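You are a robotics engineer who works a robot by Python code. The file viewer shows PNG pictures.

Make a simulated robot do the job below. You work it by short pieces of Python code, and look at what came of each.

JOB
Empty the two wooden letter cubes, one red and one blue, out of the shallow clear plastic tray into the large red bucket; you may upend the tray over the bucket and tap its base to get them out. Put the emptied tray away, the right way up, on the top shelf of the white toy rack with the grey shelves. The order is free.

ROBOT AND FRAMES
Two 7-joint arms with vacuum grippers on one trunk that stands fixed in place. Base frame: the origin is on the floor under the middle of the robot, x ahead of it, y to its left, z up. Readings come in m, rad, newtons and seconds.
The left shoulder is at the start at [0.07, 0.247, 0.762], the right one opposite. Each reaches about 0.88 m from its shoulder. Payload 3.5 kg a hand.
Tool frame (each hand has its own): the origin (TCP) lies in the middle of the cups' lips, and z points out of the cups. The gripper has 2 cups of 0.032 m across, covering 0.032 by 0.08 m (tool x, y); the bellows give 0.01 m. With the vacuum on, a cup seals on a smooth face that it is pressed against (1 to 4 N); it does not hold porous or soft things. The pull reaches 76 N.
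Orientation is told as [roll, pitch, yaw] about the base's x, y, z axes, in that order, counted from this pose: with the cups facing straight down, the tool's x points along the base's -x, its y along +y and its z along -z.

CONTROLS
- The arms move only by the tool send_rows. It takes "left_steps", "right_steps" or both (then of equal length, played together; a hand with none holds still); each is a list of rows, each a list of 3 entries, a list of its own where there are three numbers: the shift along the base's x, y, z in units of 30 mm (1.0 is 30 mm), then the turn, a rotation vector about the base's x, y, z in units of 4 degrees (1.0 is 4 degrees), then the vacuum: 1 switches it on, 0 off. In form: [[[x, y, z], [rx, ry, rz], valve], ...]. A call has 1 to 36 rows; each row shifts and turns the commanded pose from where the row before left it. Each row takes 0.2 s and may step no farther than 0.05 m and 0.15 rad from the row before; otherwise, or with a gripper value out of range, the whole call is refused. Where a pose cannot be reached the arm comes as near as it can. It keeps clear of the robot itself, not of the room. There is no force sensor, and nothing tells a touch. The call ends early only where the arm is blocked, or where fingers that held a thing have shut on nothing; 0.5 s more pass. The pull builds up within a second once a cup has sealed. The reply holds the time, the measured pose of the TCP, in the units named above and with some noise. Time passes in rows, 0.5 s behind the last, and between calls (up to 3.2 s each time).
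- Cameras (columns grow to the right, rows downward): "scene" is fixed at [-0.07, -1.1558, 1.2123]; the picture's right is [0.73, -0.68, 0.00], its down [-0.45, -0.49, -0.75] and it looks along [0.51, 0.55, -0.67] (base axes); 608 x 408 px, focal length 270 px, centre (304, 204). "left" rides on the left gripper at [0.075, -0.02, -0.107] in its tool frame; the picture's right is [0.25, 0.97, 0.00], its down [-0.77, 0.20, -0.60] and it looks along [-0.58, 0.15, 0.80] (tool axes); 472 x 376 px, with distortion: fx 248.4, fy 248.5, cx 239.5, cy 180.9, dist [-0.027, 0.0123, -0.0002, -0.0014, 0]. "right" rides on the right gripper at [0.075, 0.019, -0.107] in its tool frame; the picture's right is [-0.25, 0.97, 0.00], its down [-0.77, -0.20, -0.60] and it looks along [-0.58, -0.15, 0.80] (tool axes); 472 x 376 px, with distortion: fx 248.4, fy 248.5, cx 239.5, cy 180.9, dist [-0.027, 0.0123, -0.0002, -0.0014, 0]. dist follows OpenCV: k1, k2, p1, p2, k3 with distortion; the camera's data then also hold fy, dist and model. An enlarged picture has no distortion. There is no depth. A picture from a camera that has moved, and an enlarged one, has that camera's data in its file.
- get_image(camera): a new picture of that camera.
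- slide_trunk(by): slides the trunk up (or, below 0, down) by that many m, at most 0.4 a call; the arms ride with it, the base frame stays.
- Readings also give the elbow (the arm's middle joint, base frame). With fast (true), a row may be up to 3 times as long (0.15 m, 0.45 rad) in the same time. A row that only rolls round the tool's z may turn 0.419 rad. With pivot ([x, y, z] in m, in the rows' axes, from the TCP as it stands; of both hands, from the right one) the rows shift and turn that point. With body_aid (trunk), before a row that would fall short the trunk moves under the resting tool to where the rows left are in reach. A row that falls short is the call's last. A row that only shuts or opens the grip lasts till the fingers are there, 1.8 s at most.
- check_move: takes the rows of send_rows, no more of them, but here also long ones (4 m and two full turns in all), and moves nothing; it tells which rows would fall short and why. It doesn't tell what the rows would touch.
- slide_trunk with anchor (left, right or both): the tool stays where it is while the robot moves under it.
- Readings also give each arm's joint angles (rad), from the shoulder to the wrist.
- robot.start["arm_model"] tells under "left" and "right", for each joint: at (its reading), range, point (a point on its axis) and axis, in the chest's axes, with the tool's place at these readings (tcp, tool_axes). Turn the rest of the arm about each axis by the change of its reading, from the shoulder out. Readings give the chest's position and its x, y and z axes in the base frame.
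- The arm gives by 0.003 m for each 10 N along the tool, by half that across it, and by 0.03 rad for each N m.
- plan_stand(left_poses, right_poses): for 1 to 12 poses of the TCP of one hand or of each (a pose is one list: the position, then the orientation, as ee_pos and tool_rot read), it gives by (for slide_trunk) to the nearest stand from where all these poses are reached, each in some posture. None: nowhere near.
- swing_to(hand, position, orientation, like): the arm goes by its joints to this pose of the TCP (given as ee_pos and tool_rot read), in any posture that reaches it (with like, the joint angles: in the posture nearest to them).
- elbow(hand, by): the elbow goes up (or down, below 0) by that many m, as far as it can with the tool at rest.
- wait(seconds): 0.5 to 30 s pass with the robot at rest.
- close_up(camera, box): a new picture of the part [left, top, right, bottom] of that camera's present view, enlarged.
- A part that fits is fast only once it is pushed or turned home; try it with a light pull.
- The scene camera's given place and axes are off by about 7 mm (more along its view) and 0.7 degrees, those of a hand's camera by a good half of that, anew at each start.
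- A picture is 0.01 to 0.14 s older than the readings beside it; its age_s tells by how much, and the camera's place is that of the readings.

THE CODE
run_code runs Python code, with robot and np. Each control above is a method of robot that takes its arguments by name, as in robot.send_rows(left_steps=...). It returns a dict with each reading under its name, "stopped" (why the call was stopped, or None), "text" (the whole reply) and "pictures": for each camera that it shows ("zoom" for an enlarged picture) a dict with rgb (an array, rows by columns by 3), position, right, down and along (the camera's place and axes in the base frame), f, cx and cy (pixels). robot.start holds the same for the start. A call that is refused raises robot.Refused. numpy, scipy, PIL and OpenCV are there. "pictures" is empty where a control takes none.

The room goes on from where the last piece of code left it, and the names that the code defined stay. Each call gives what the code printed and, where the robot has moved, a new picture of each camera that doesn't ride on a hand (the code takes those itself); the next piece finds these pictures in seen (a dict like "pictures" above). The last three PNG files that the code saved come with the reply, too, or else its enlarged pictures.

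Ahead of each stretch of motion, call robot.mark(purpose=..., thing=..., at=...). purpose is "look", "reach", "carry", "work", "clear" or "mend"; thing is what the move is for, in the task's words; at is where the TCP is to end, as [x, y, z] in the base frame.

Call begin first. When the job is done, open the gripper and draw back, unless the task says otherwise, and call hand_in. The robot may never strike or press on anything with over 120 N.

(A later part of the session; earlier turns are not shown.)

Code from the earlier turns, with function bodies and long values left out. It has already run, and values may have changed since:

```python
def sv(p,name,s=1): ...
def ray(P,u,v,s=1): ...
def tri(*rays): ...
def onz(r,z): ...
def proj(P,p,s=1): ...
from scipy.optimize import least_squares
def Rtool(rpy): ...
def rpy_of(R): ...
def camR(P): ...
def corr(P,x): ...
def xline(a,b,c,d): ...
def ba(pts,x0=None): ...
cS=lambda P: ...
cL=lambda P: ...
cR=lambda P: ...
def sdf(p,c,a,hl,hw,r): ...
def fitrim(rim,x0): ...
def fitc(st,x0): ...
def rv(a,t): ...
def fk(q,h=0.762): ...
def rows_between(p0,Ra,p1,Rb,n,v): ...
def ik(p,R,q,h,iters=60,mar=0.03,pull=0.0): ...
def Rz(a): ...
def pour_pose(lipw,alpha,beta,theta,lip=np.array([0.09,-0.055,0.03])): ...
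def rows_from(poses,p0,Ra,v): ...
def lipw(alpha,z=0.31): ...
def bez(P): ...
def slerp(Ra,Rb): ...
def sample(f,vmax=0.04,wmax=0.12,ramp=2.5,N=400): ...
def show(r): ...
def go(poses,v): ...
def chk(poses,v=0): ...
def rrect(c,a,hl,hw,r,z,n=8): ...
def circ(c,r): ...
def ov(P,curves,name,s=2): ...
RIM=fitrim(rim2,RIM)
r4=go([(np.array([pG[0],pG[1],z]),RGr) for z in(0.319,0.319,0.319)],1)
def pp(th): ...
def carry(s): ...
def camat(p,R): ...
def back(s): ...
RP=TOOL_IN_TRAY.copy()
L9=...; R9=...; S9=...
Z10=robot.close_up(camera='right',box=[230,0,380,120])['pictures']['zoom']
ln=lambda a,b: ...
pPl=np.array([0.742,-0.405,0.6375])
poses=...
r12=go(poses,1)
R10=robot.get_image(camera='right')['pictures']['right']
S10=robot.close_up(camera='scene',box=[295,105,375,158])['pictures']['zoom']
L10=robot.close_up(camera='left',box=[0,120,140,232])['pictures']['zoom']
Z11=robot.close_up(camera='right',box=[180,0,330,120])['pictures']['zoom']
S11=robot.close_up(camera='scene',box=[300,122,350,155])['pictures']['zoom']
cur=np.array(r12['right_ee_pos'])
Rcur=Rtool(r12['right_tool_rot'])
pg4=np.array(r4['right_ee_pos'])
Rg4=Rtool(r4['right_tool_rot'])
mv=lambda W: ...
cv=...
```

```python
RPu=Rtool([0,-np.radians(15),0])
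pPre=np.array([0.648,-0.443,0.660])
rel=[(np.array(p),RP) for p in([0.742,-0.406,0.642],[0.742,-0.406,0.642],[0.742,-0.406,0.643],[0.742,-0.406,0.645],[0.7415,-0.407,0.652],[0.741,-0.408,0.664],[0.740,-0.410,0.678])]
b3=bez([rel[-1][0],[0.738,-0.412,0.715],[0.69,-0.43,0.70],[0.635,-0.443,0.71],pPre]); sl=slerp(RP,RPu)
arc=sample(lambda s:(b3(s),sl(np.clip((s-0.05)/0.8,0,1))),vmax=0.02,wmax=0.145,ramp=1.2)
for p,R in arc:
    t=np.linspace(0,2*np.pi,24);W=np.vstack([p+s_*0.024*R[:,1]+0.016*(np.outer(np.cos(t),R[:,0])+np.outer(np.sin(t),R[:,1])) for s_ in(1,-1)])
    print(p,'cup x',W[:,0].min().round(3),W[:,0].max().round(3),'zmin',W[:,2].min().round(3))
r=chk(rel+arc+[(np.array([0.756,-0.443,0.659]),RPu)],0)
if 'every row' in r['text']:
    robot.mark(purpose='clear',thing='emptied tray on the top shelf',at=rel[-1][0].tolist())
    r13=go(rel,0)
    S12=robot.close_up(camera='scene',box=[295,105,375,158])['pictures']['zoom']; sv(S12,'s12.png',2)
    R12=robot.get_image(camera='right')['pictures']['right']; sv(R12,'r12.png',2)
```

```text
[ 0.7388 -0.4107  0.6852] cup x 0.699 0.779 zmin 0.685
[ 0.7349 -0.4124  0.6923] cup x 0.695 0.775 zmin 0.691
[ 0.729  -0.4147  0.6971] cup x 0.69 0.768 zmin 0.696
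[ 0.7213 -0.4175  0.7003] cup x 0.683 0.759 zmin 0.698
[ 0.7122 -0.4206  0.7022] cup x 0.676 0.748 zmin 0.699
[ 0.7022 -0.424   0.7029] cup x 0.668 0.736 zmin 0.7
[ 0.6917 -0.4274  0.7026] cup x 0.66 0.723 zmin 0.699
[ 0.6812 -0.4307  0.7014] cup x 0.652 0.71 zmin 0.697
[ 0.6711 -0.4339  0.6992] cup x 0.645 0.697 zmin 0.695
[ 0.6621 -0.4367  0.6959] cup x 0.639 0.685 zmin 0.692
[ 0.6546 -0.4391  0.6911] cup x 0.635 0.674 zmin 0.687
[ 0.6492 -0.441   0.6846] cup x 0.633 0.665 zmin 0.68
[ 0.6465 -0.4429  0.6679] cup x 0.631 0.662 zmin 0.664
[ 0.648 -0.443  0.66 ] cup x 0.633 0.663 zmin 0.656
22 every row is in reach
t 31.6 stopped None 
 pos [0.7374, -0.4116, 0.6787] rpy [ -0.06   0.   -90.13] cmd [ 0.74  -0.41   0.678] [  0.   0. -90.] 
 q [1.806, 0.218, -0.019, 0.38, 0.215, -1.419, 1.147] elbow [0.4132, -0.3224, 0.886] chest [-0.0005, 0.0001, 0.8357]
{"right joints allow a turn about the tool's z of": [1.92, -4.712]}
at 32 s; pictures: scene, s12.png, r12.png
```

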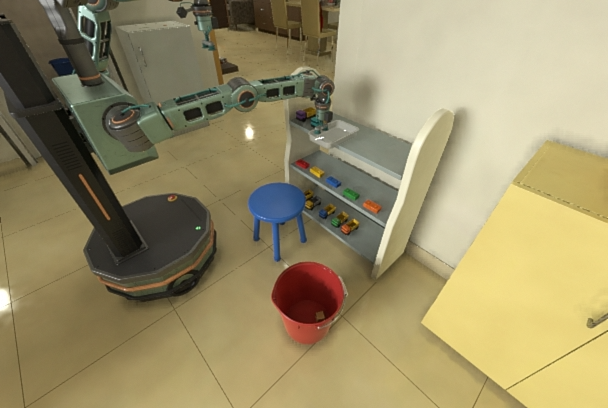

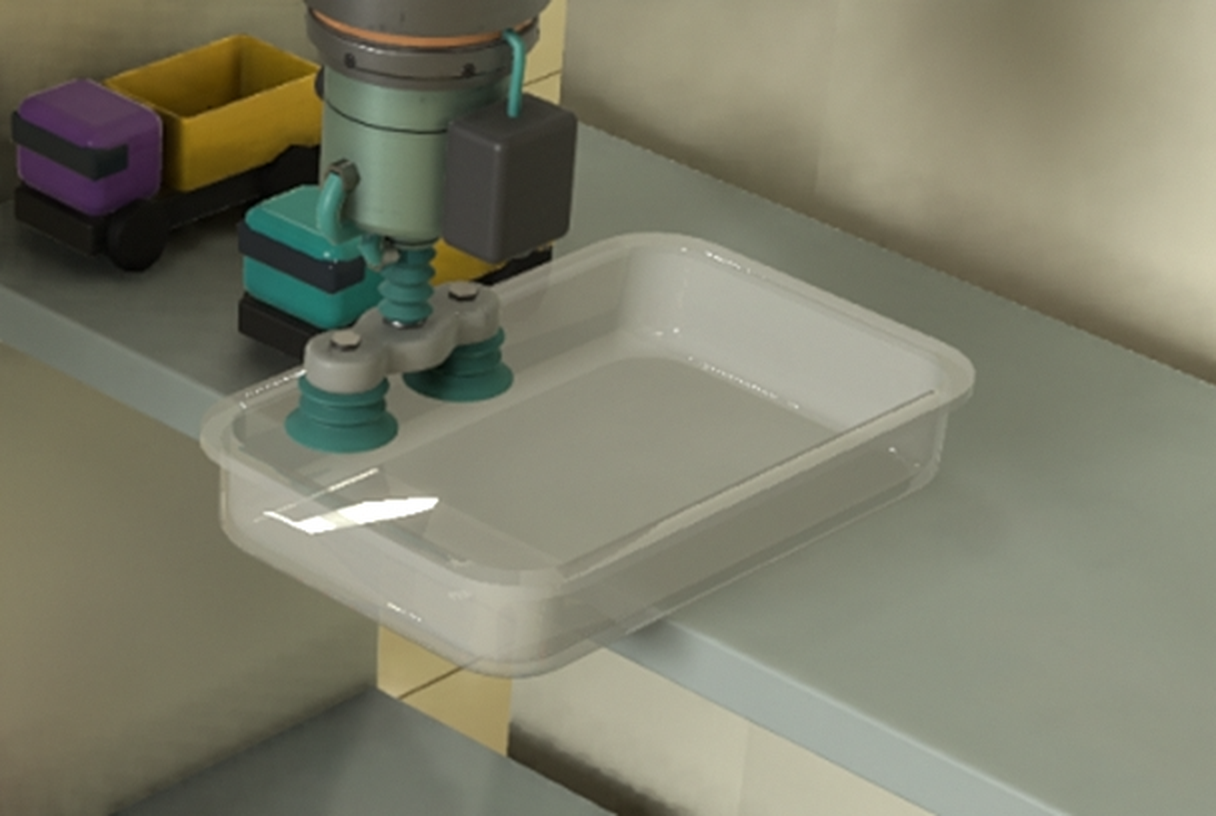

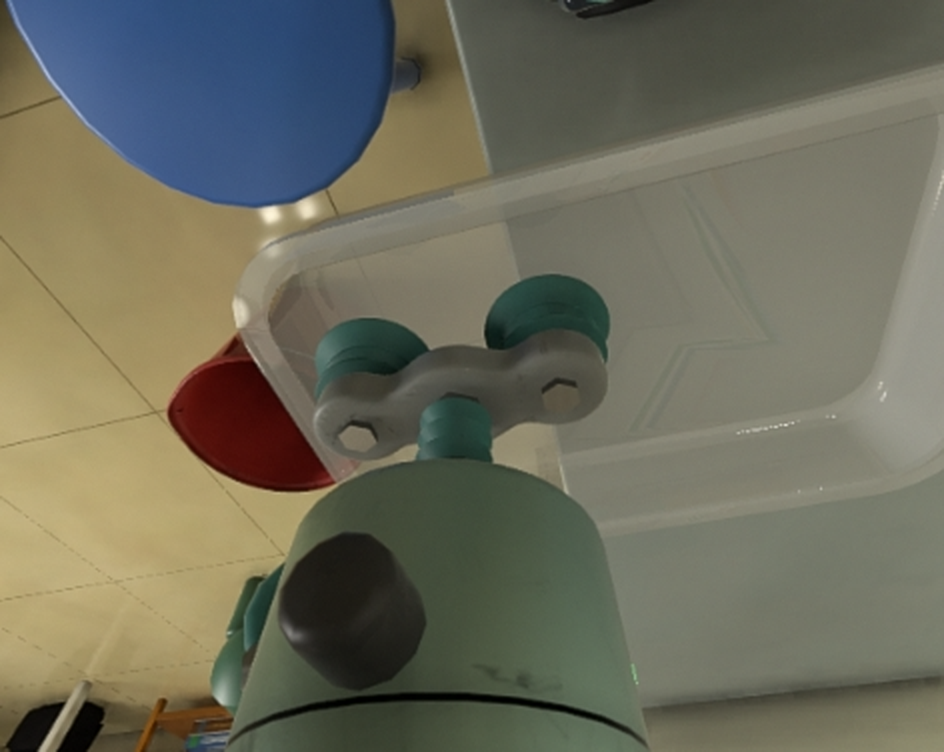

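```python
def fitpose(obs,x0):
    s=least_squares(lambda x:[sdf(onz(ray(P,u,v,2),x[3]),x[:2],x[2],*RIM[3:6]) for P,uv in obs for u,v in uv],x0); print('tray',s.x,np.degrees(s.x[2]),np.abs(s.fun).max()); return s.x
T1=fitpose([(cS(S12),[(201,437),(240,392),(300,367),(560,262),(650,232),(740,252),(850,302),(940,343),(975,375)]),
            (cR(R12),[(234,305),(255,360),(300,430),(335,480),(610,534),(750,514),(880,494)])],[0.789,-0.443,0,0.672])
robot.mark(purpose='reach',thing='near end of the emptied tray',at=pPre.tolist())
r14=go(arc,0)
S13=robot.close_up(camera='scene',box=[290,105,380,165])['pictures']['zoom']; sv(S13,'s13.png',2)
R13=robot.get_image(camera='right')['pictures']['right']; ov(cR(R13),[(rrect(T1[:2],T1[2],*RIM[3:6],T1[3]),'yellow')],'r13.png')
L13=robot.close_up(camera='left',box=[0,90,140,202])['pictures']['zoom']; sv(L13,'l13.png',2)
```

```text
tray [ 0.7855 -0.4439 -0.0185  0.6741] -1.0579144566951102 0.0018712798615620994
t 34.8 stopped None 
 pos [0.6476, -0.4426, 0.6602] rpy [  0.11 -15.13  -0.17] cmd [ 0.648 -0.443  0.66 ] [ -0. -15.   0.] 
 q [2.257, 0.169, -0.447, 1.412, -0.403, -0.564, -0.117] elbow [0.358, -0.3189, 1.0358] chest [-0.0006, 0.0001, 0.8362]
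{"right joints allow a turn about the tool's z of": [4.014, -3.491]}
at 35 s; pictures: scene, s13.png, r13.png, l13.png
```

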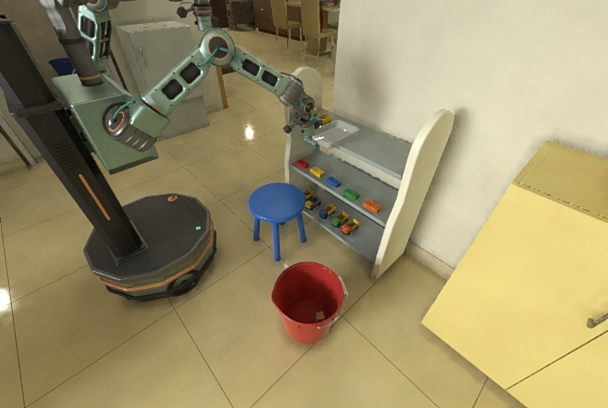

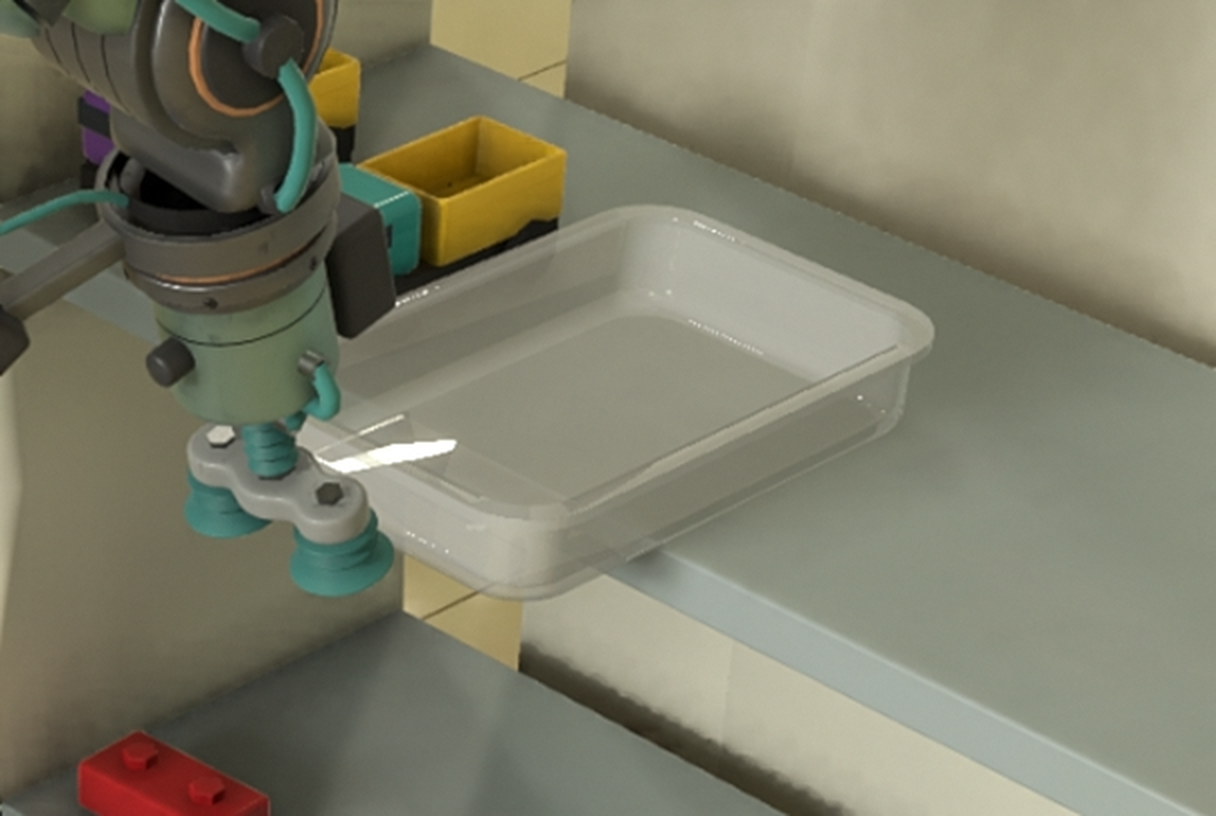

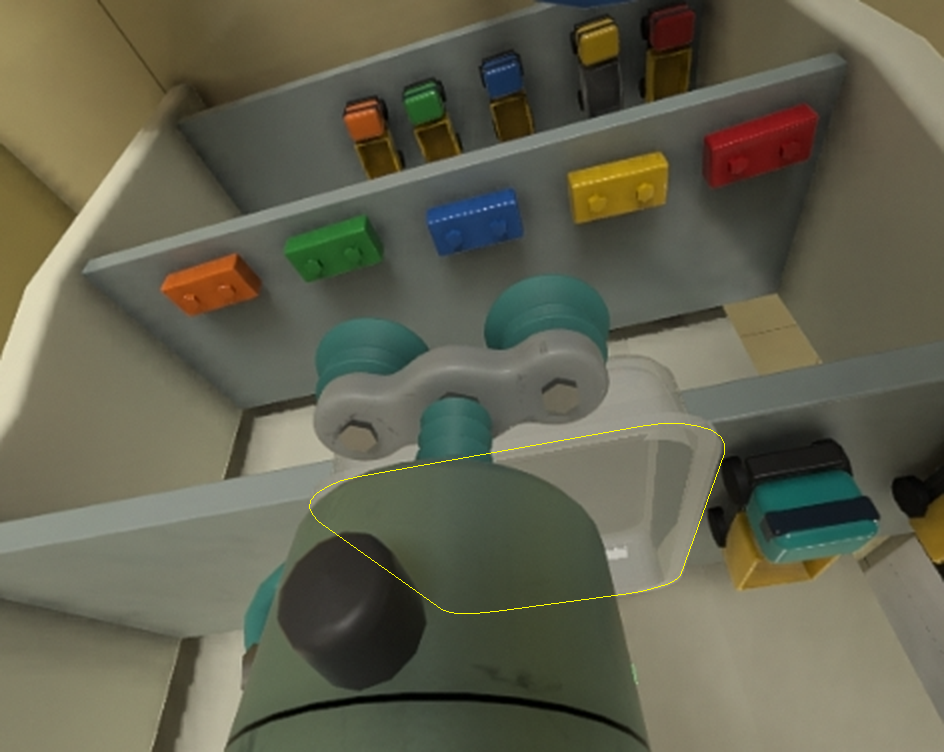

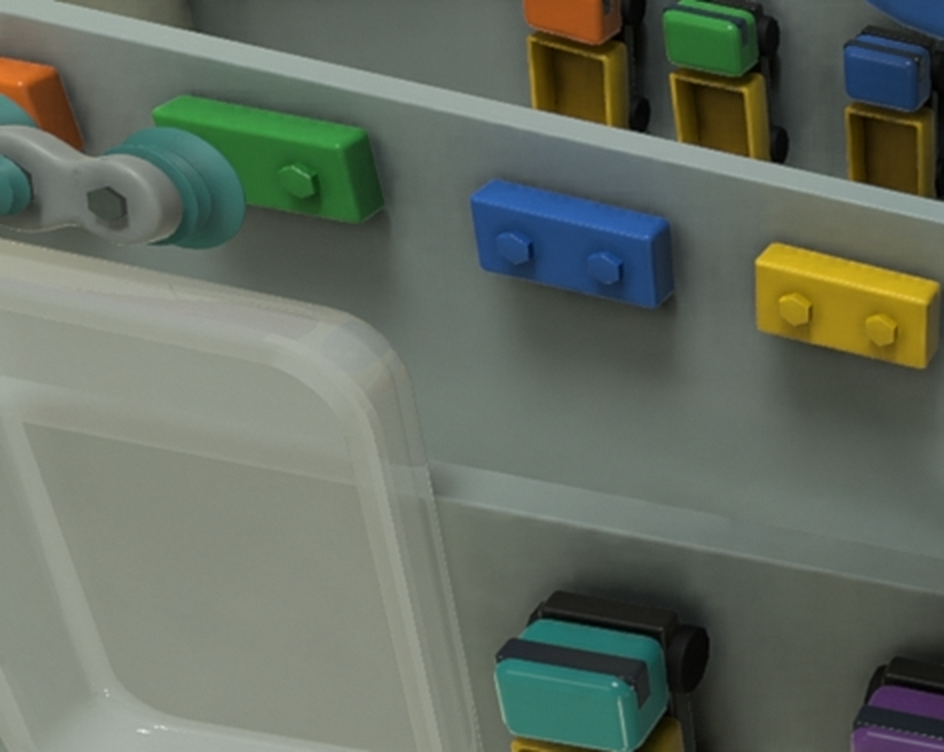

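```python
pEnd=np.array([0.757,-0.446,0.660])
b4=bez([pPre,pEnd]); push=sample(lambda s:(b4(s),RPu),vmax=0.010,ramp=2.5)
r=chk(push,0)
robot.mark(purpose='work',thing='slide the emptied tray fully onto the top shelf',at=pEnd.tolist())
r15=go(push,0)
S14=robot.close_up(camera='scene',box=[295,95,390,158])['pictures']['zoom']; sv(S14,'s14.png',2)
R14=robot.get_image(camera='right')['pictures']['right']; sv(R14,'r14.png',2)
L14=robot.close_up(camera='left',box=[0,130,160,258])['pictures']['zoom']; sv(L14,'l14.png',2)
```

```text
14 every row is in reach
t 37.9 stopped None 
 pos [0.7557, -0.4468, 0.6587] rpy [  0.11 -14.84  -0.11] cmd [ 0.757 -0.446  0.66 ] [  0. -15.   0.] 
 q [1.922, 0.286, -0.229, 0.677, -0.356, -0.953, -0.009] elbow [0.3993, -0.3559, 0.9262] chest [-0.0006, 0.0001, 0.8362]
{"right joints allow a turn about the tool's z of": [4.014, -3.491]}
at 38 s; pictures: scene, s14.png, r14.png, l14.png
```

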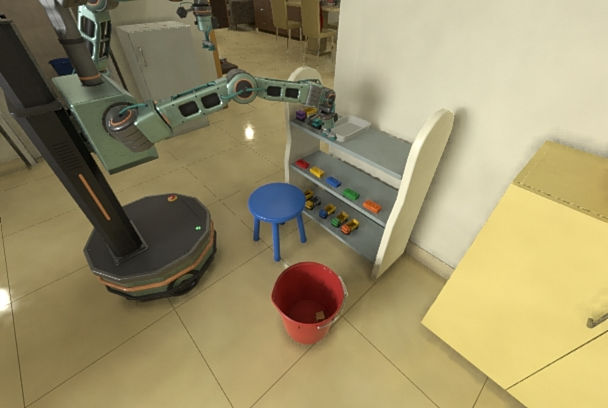

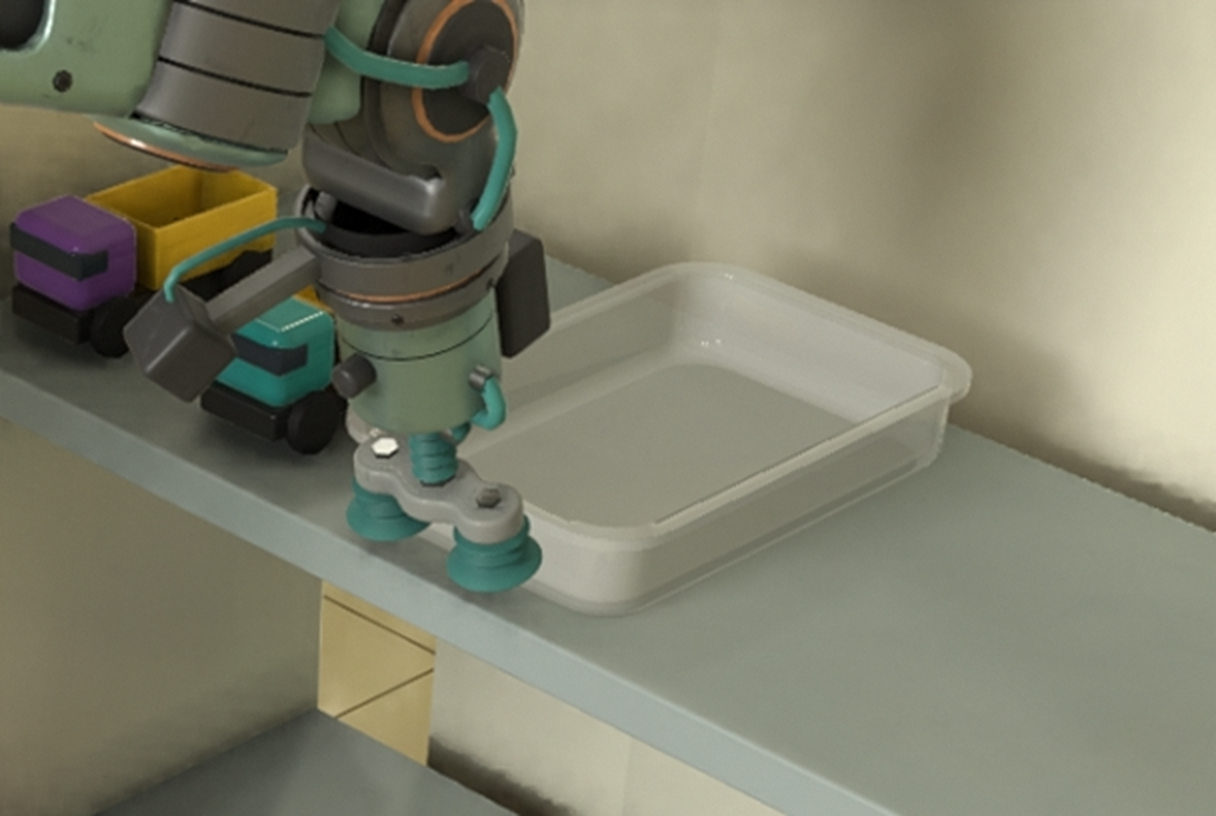

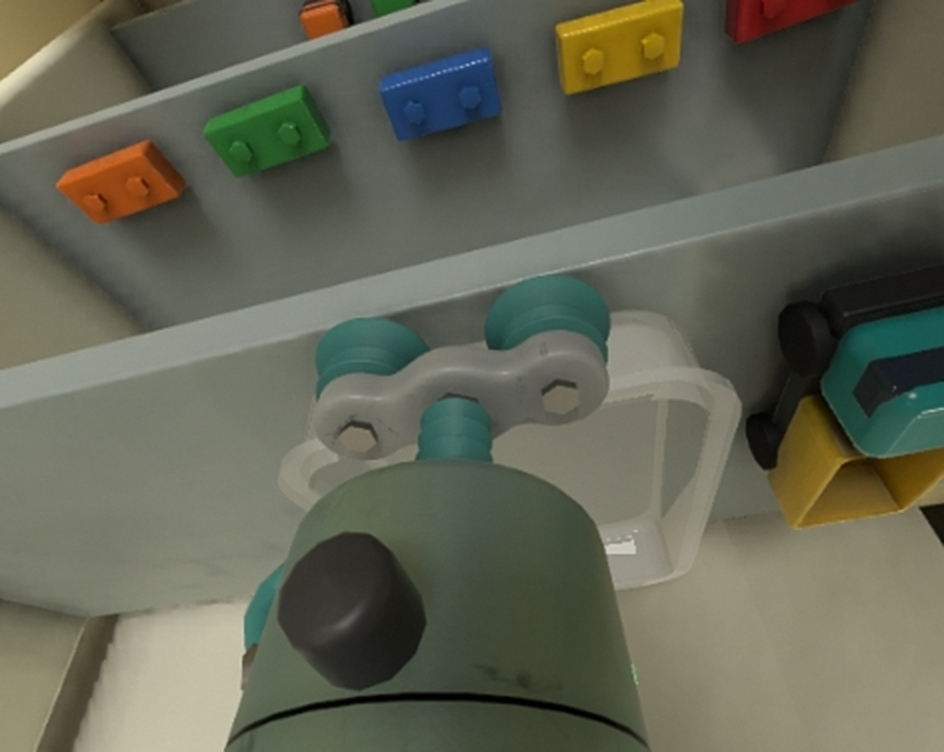

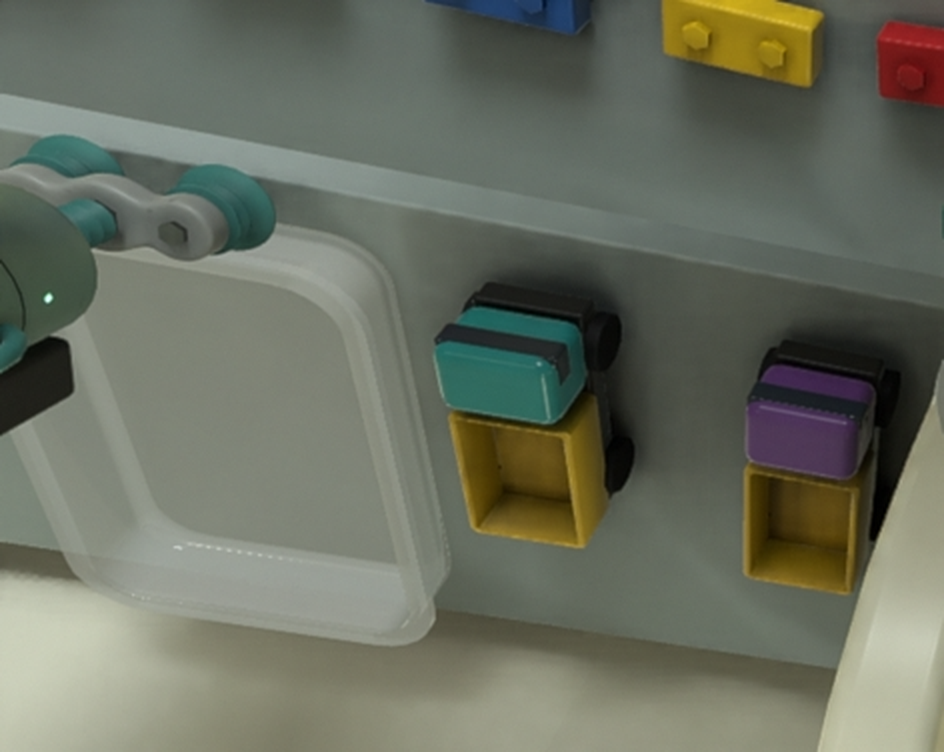

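```python
pOut=np.array([0.57,-0.45,0.74])
b5=bez([pEnd,pEnd+[-0.09,0,0],pOut]); sl=slerp(RPu,Rtool([0,0,0]))
out=sample(lambda s:(b5(s),sl(s*s)),vmax=0.035,ramp=2)
chk(out,0)
robot.mark(purpose='clear',thing='emptied tray on the top shelf',at=pOut.tolist())
r16=go(out,0)
F1=robot.close_up(camera='scene',box=[230,60,500,290])['pictures']['zoom']; sv(F1,'f1.png',2)
F2=robot.close_up(camera='scene',box=[240,250,390,350])['pictures']['zoom']; sv(F2,'f2.png',2)
F3=robot.close_up(camera='scene',box=[290,95,390,160])['pictures']['zoom']; sv(F3,'f3.png',2)
```

```text
8 every row is in reach
t 40.0 stopped None 
 pos [0.5686, -0.4503, 0.7411] rpy [ 0.11 -0.17  0.  ] cmd [ 0.57 -0.45  0.74] [0. 0. 0.] 
 q [2.443, 0.124, -0.534, 1.491, -0.431, -0.934, -0.14] elbow [0.3174, -0.3064, 1.0889] chest [-0.0006, 0.0001, 0.8362]
{"right joints allow a turn about the tool's z of": [4.189, -3.316]}
at 40 s; pictures: scene, f1.png, f2.png, f3.png
```

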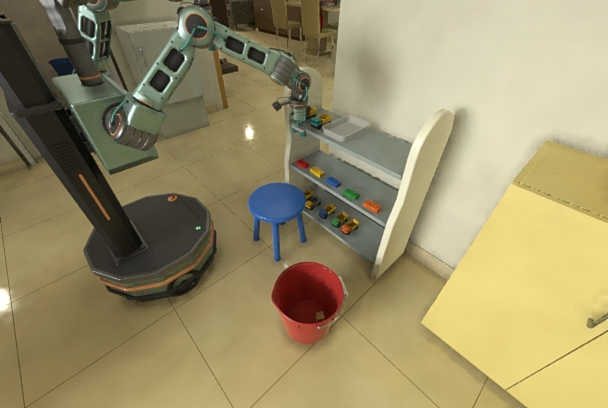

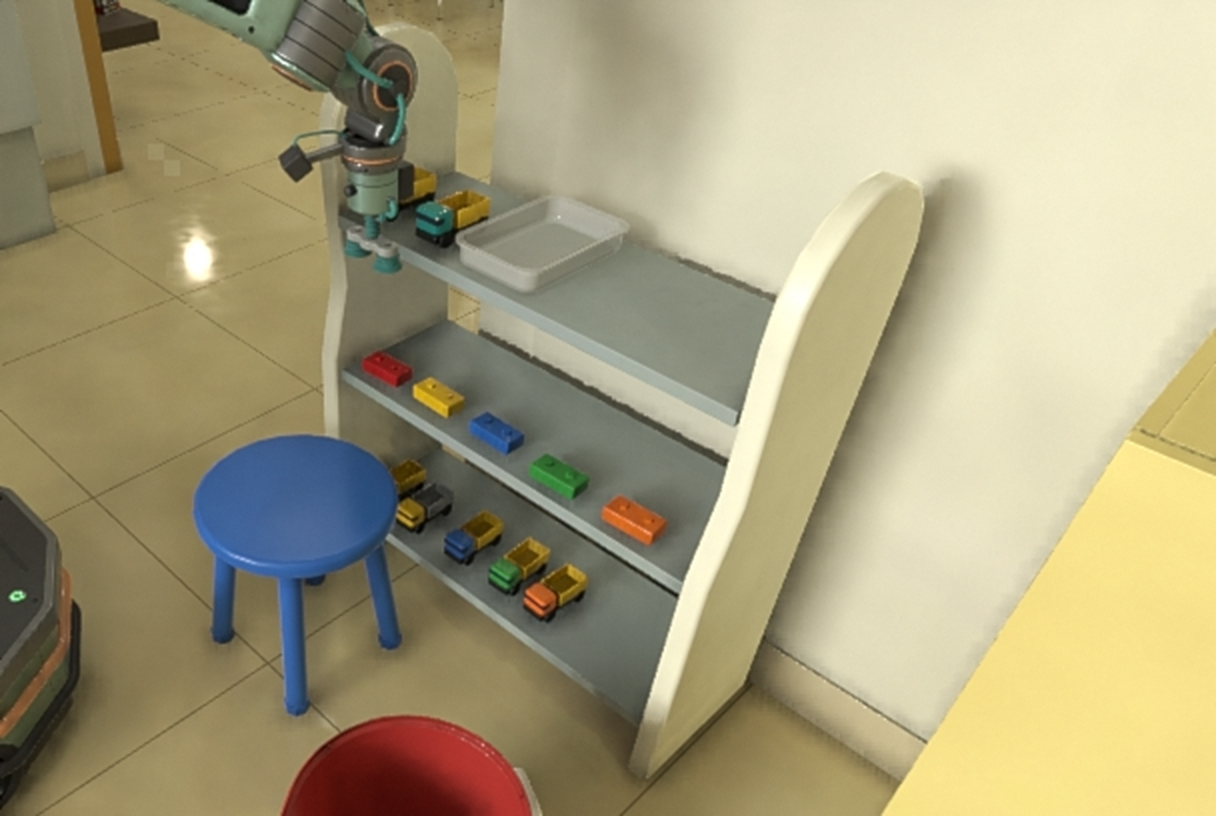

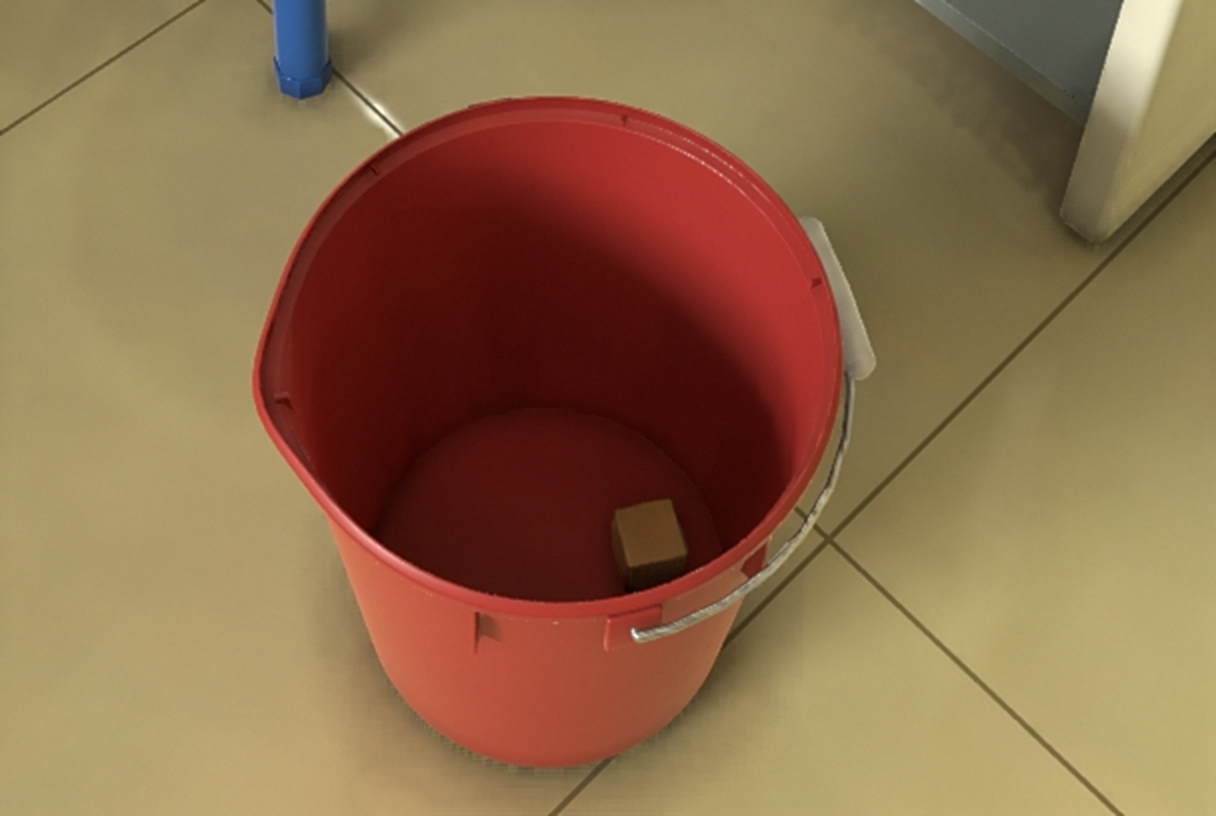

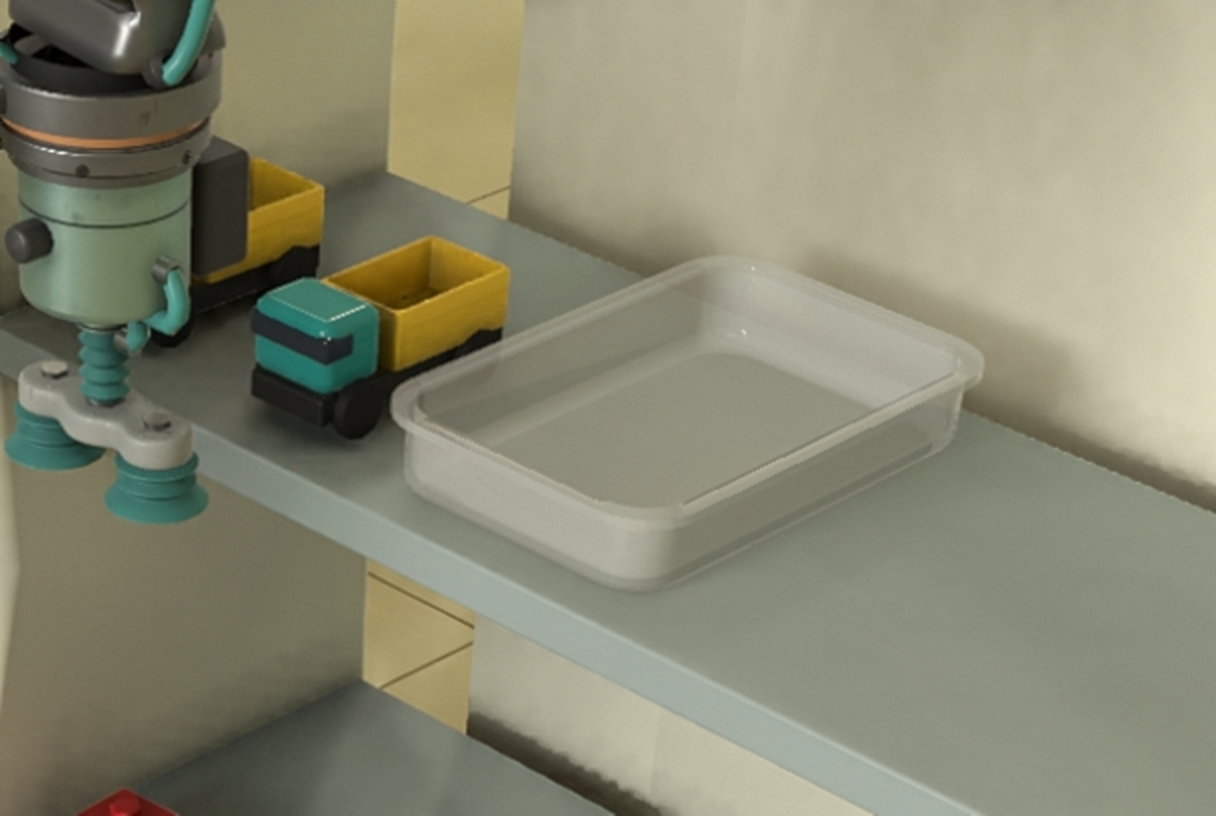

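Request:
hand_in()

```text
Handed in.
```

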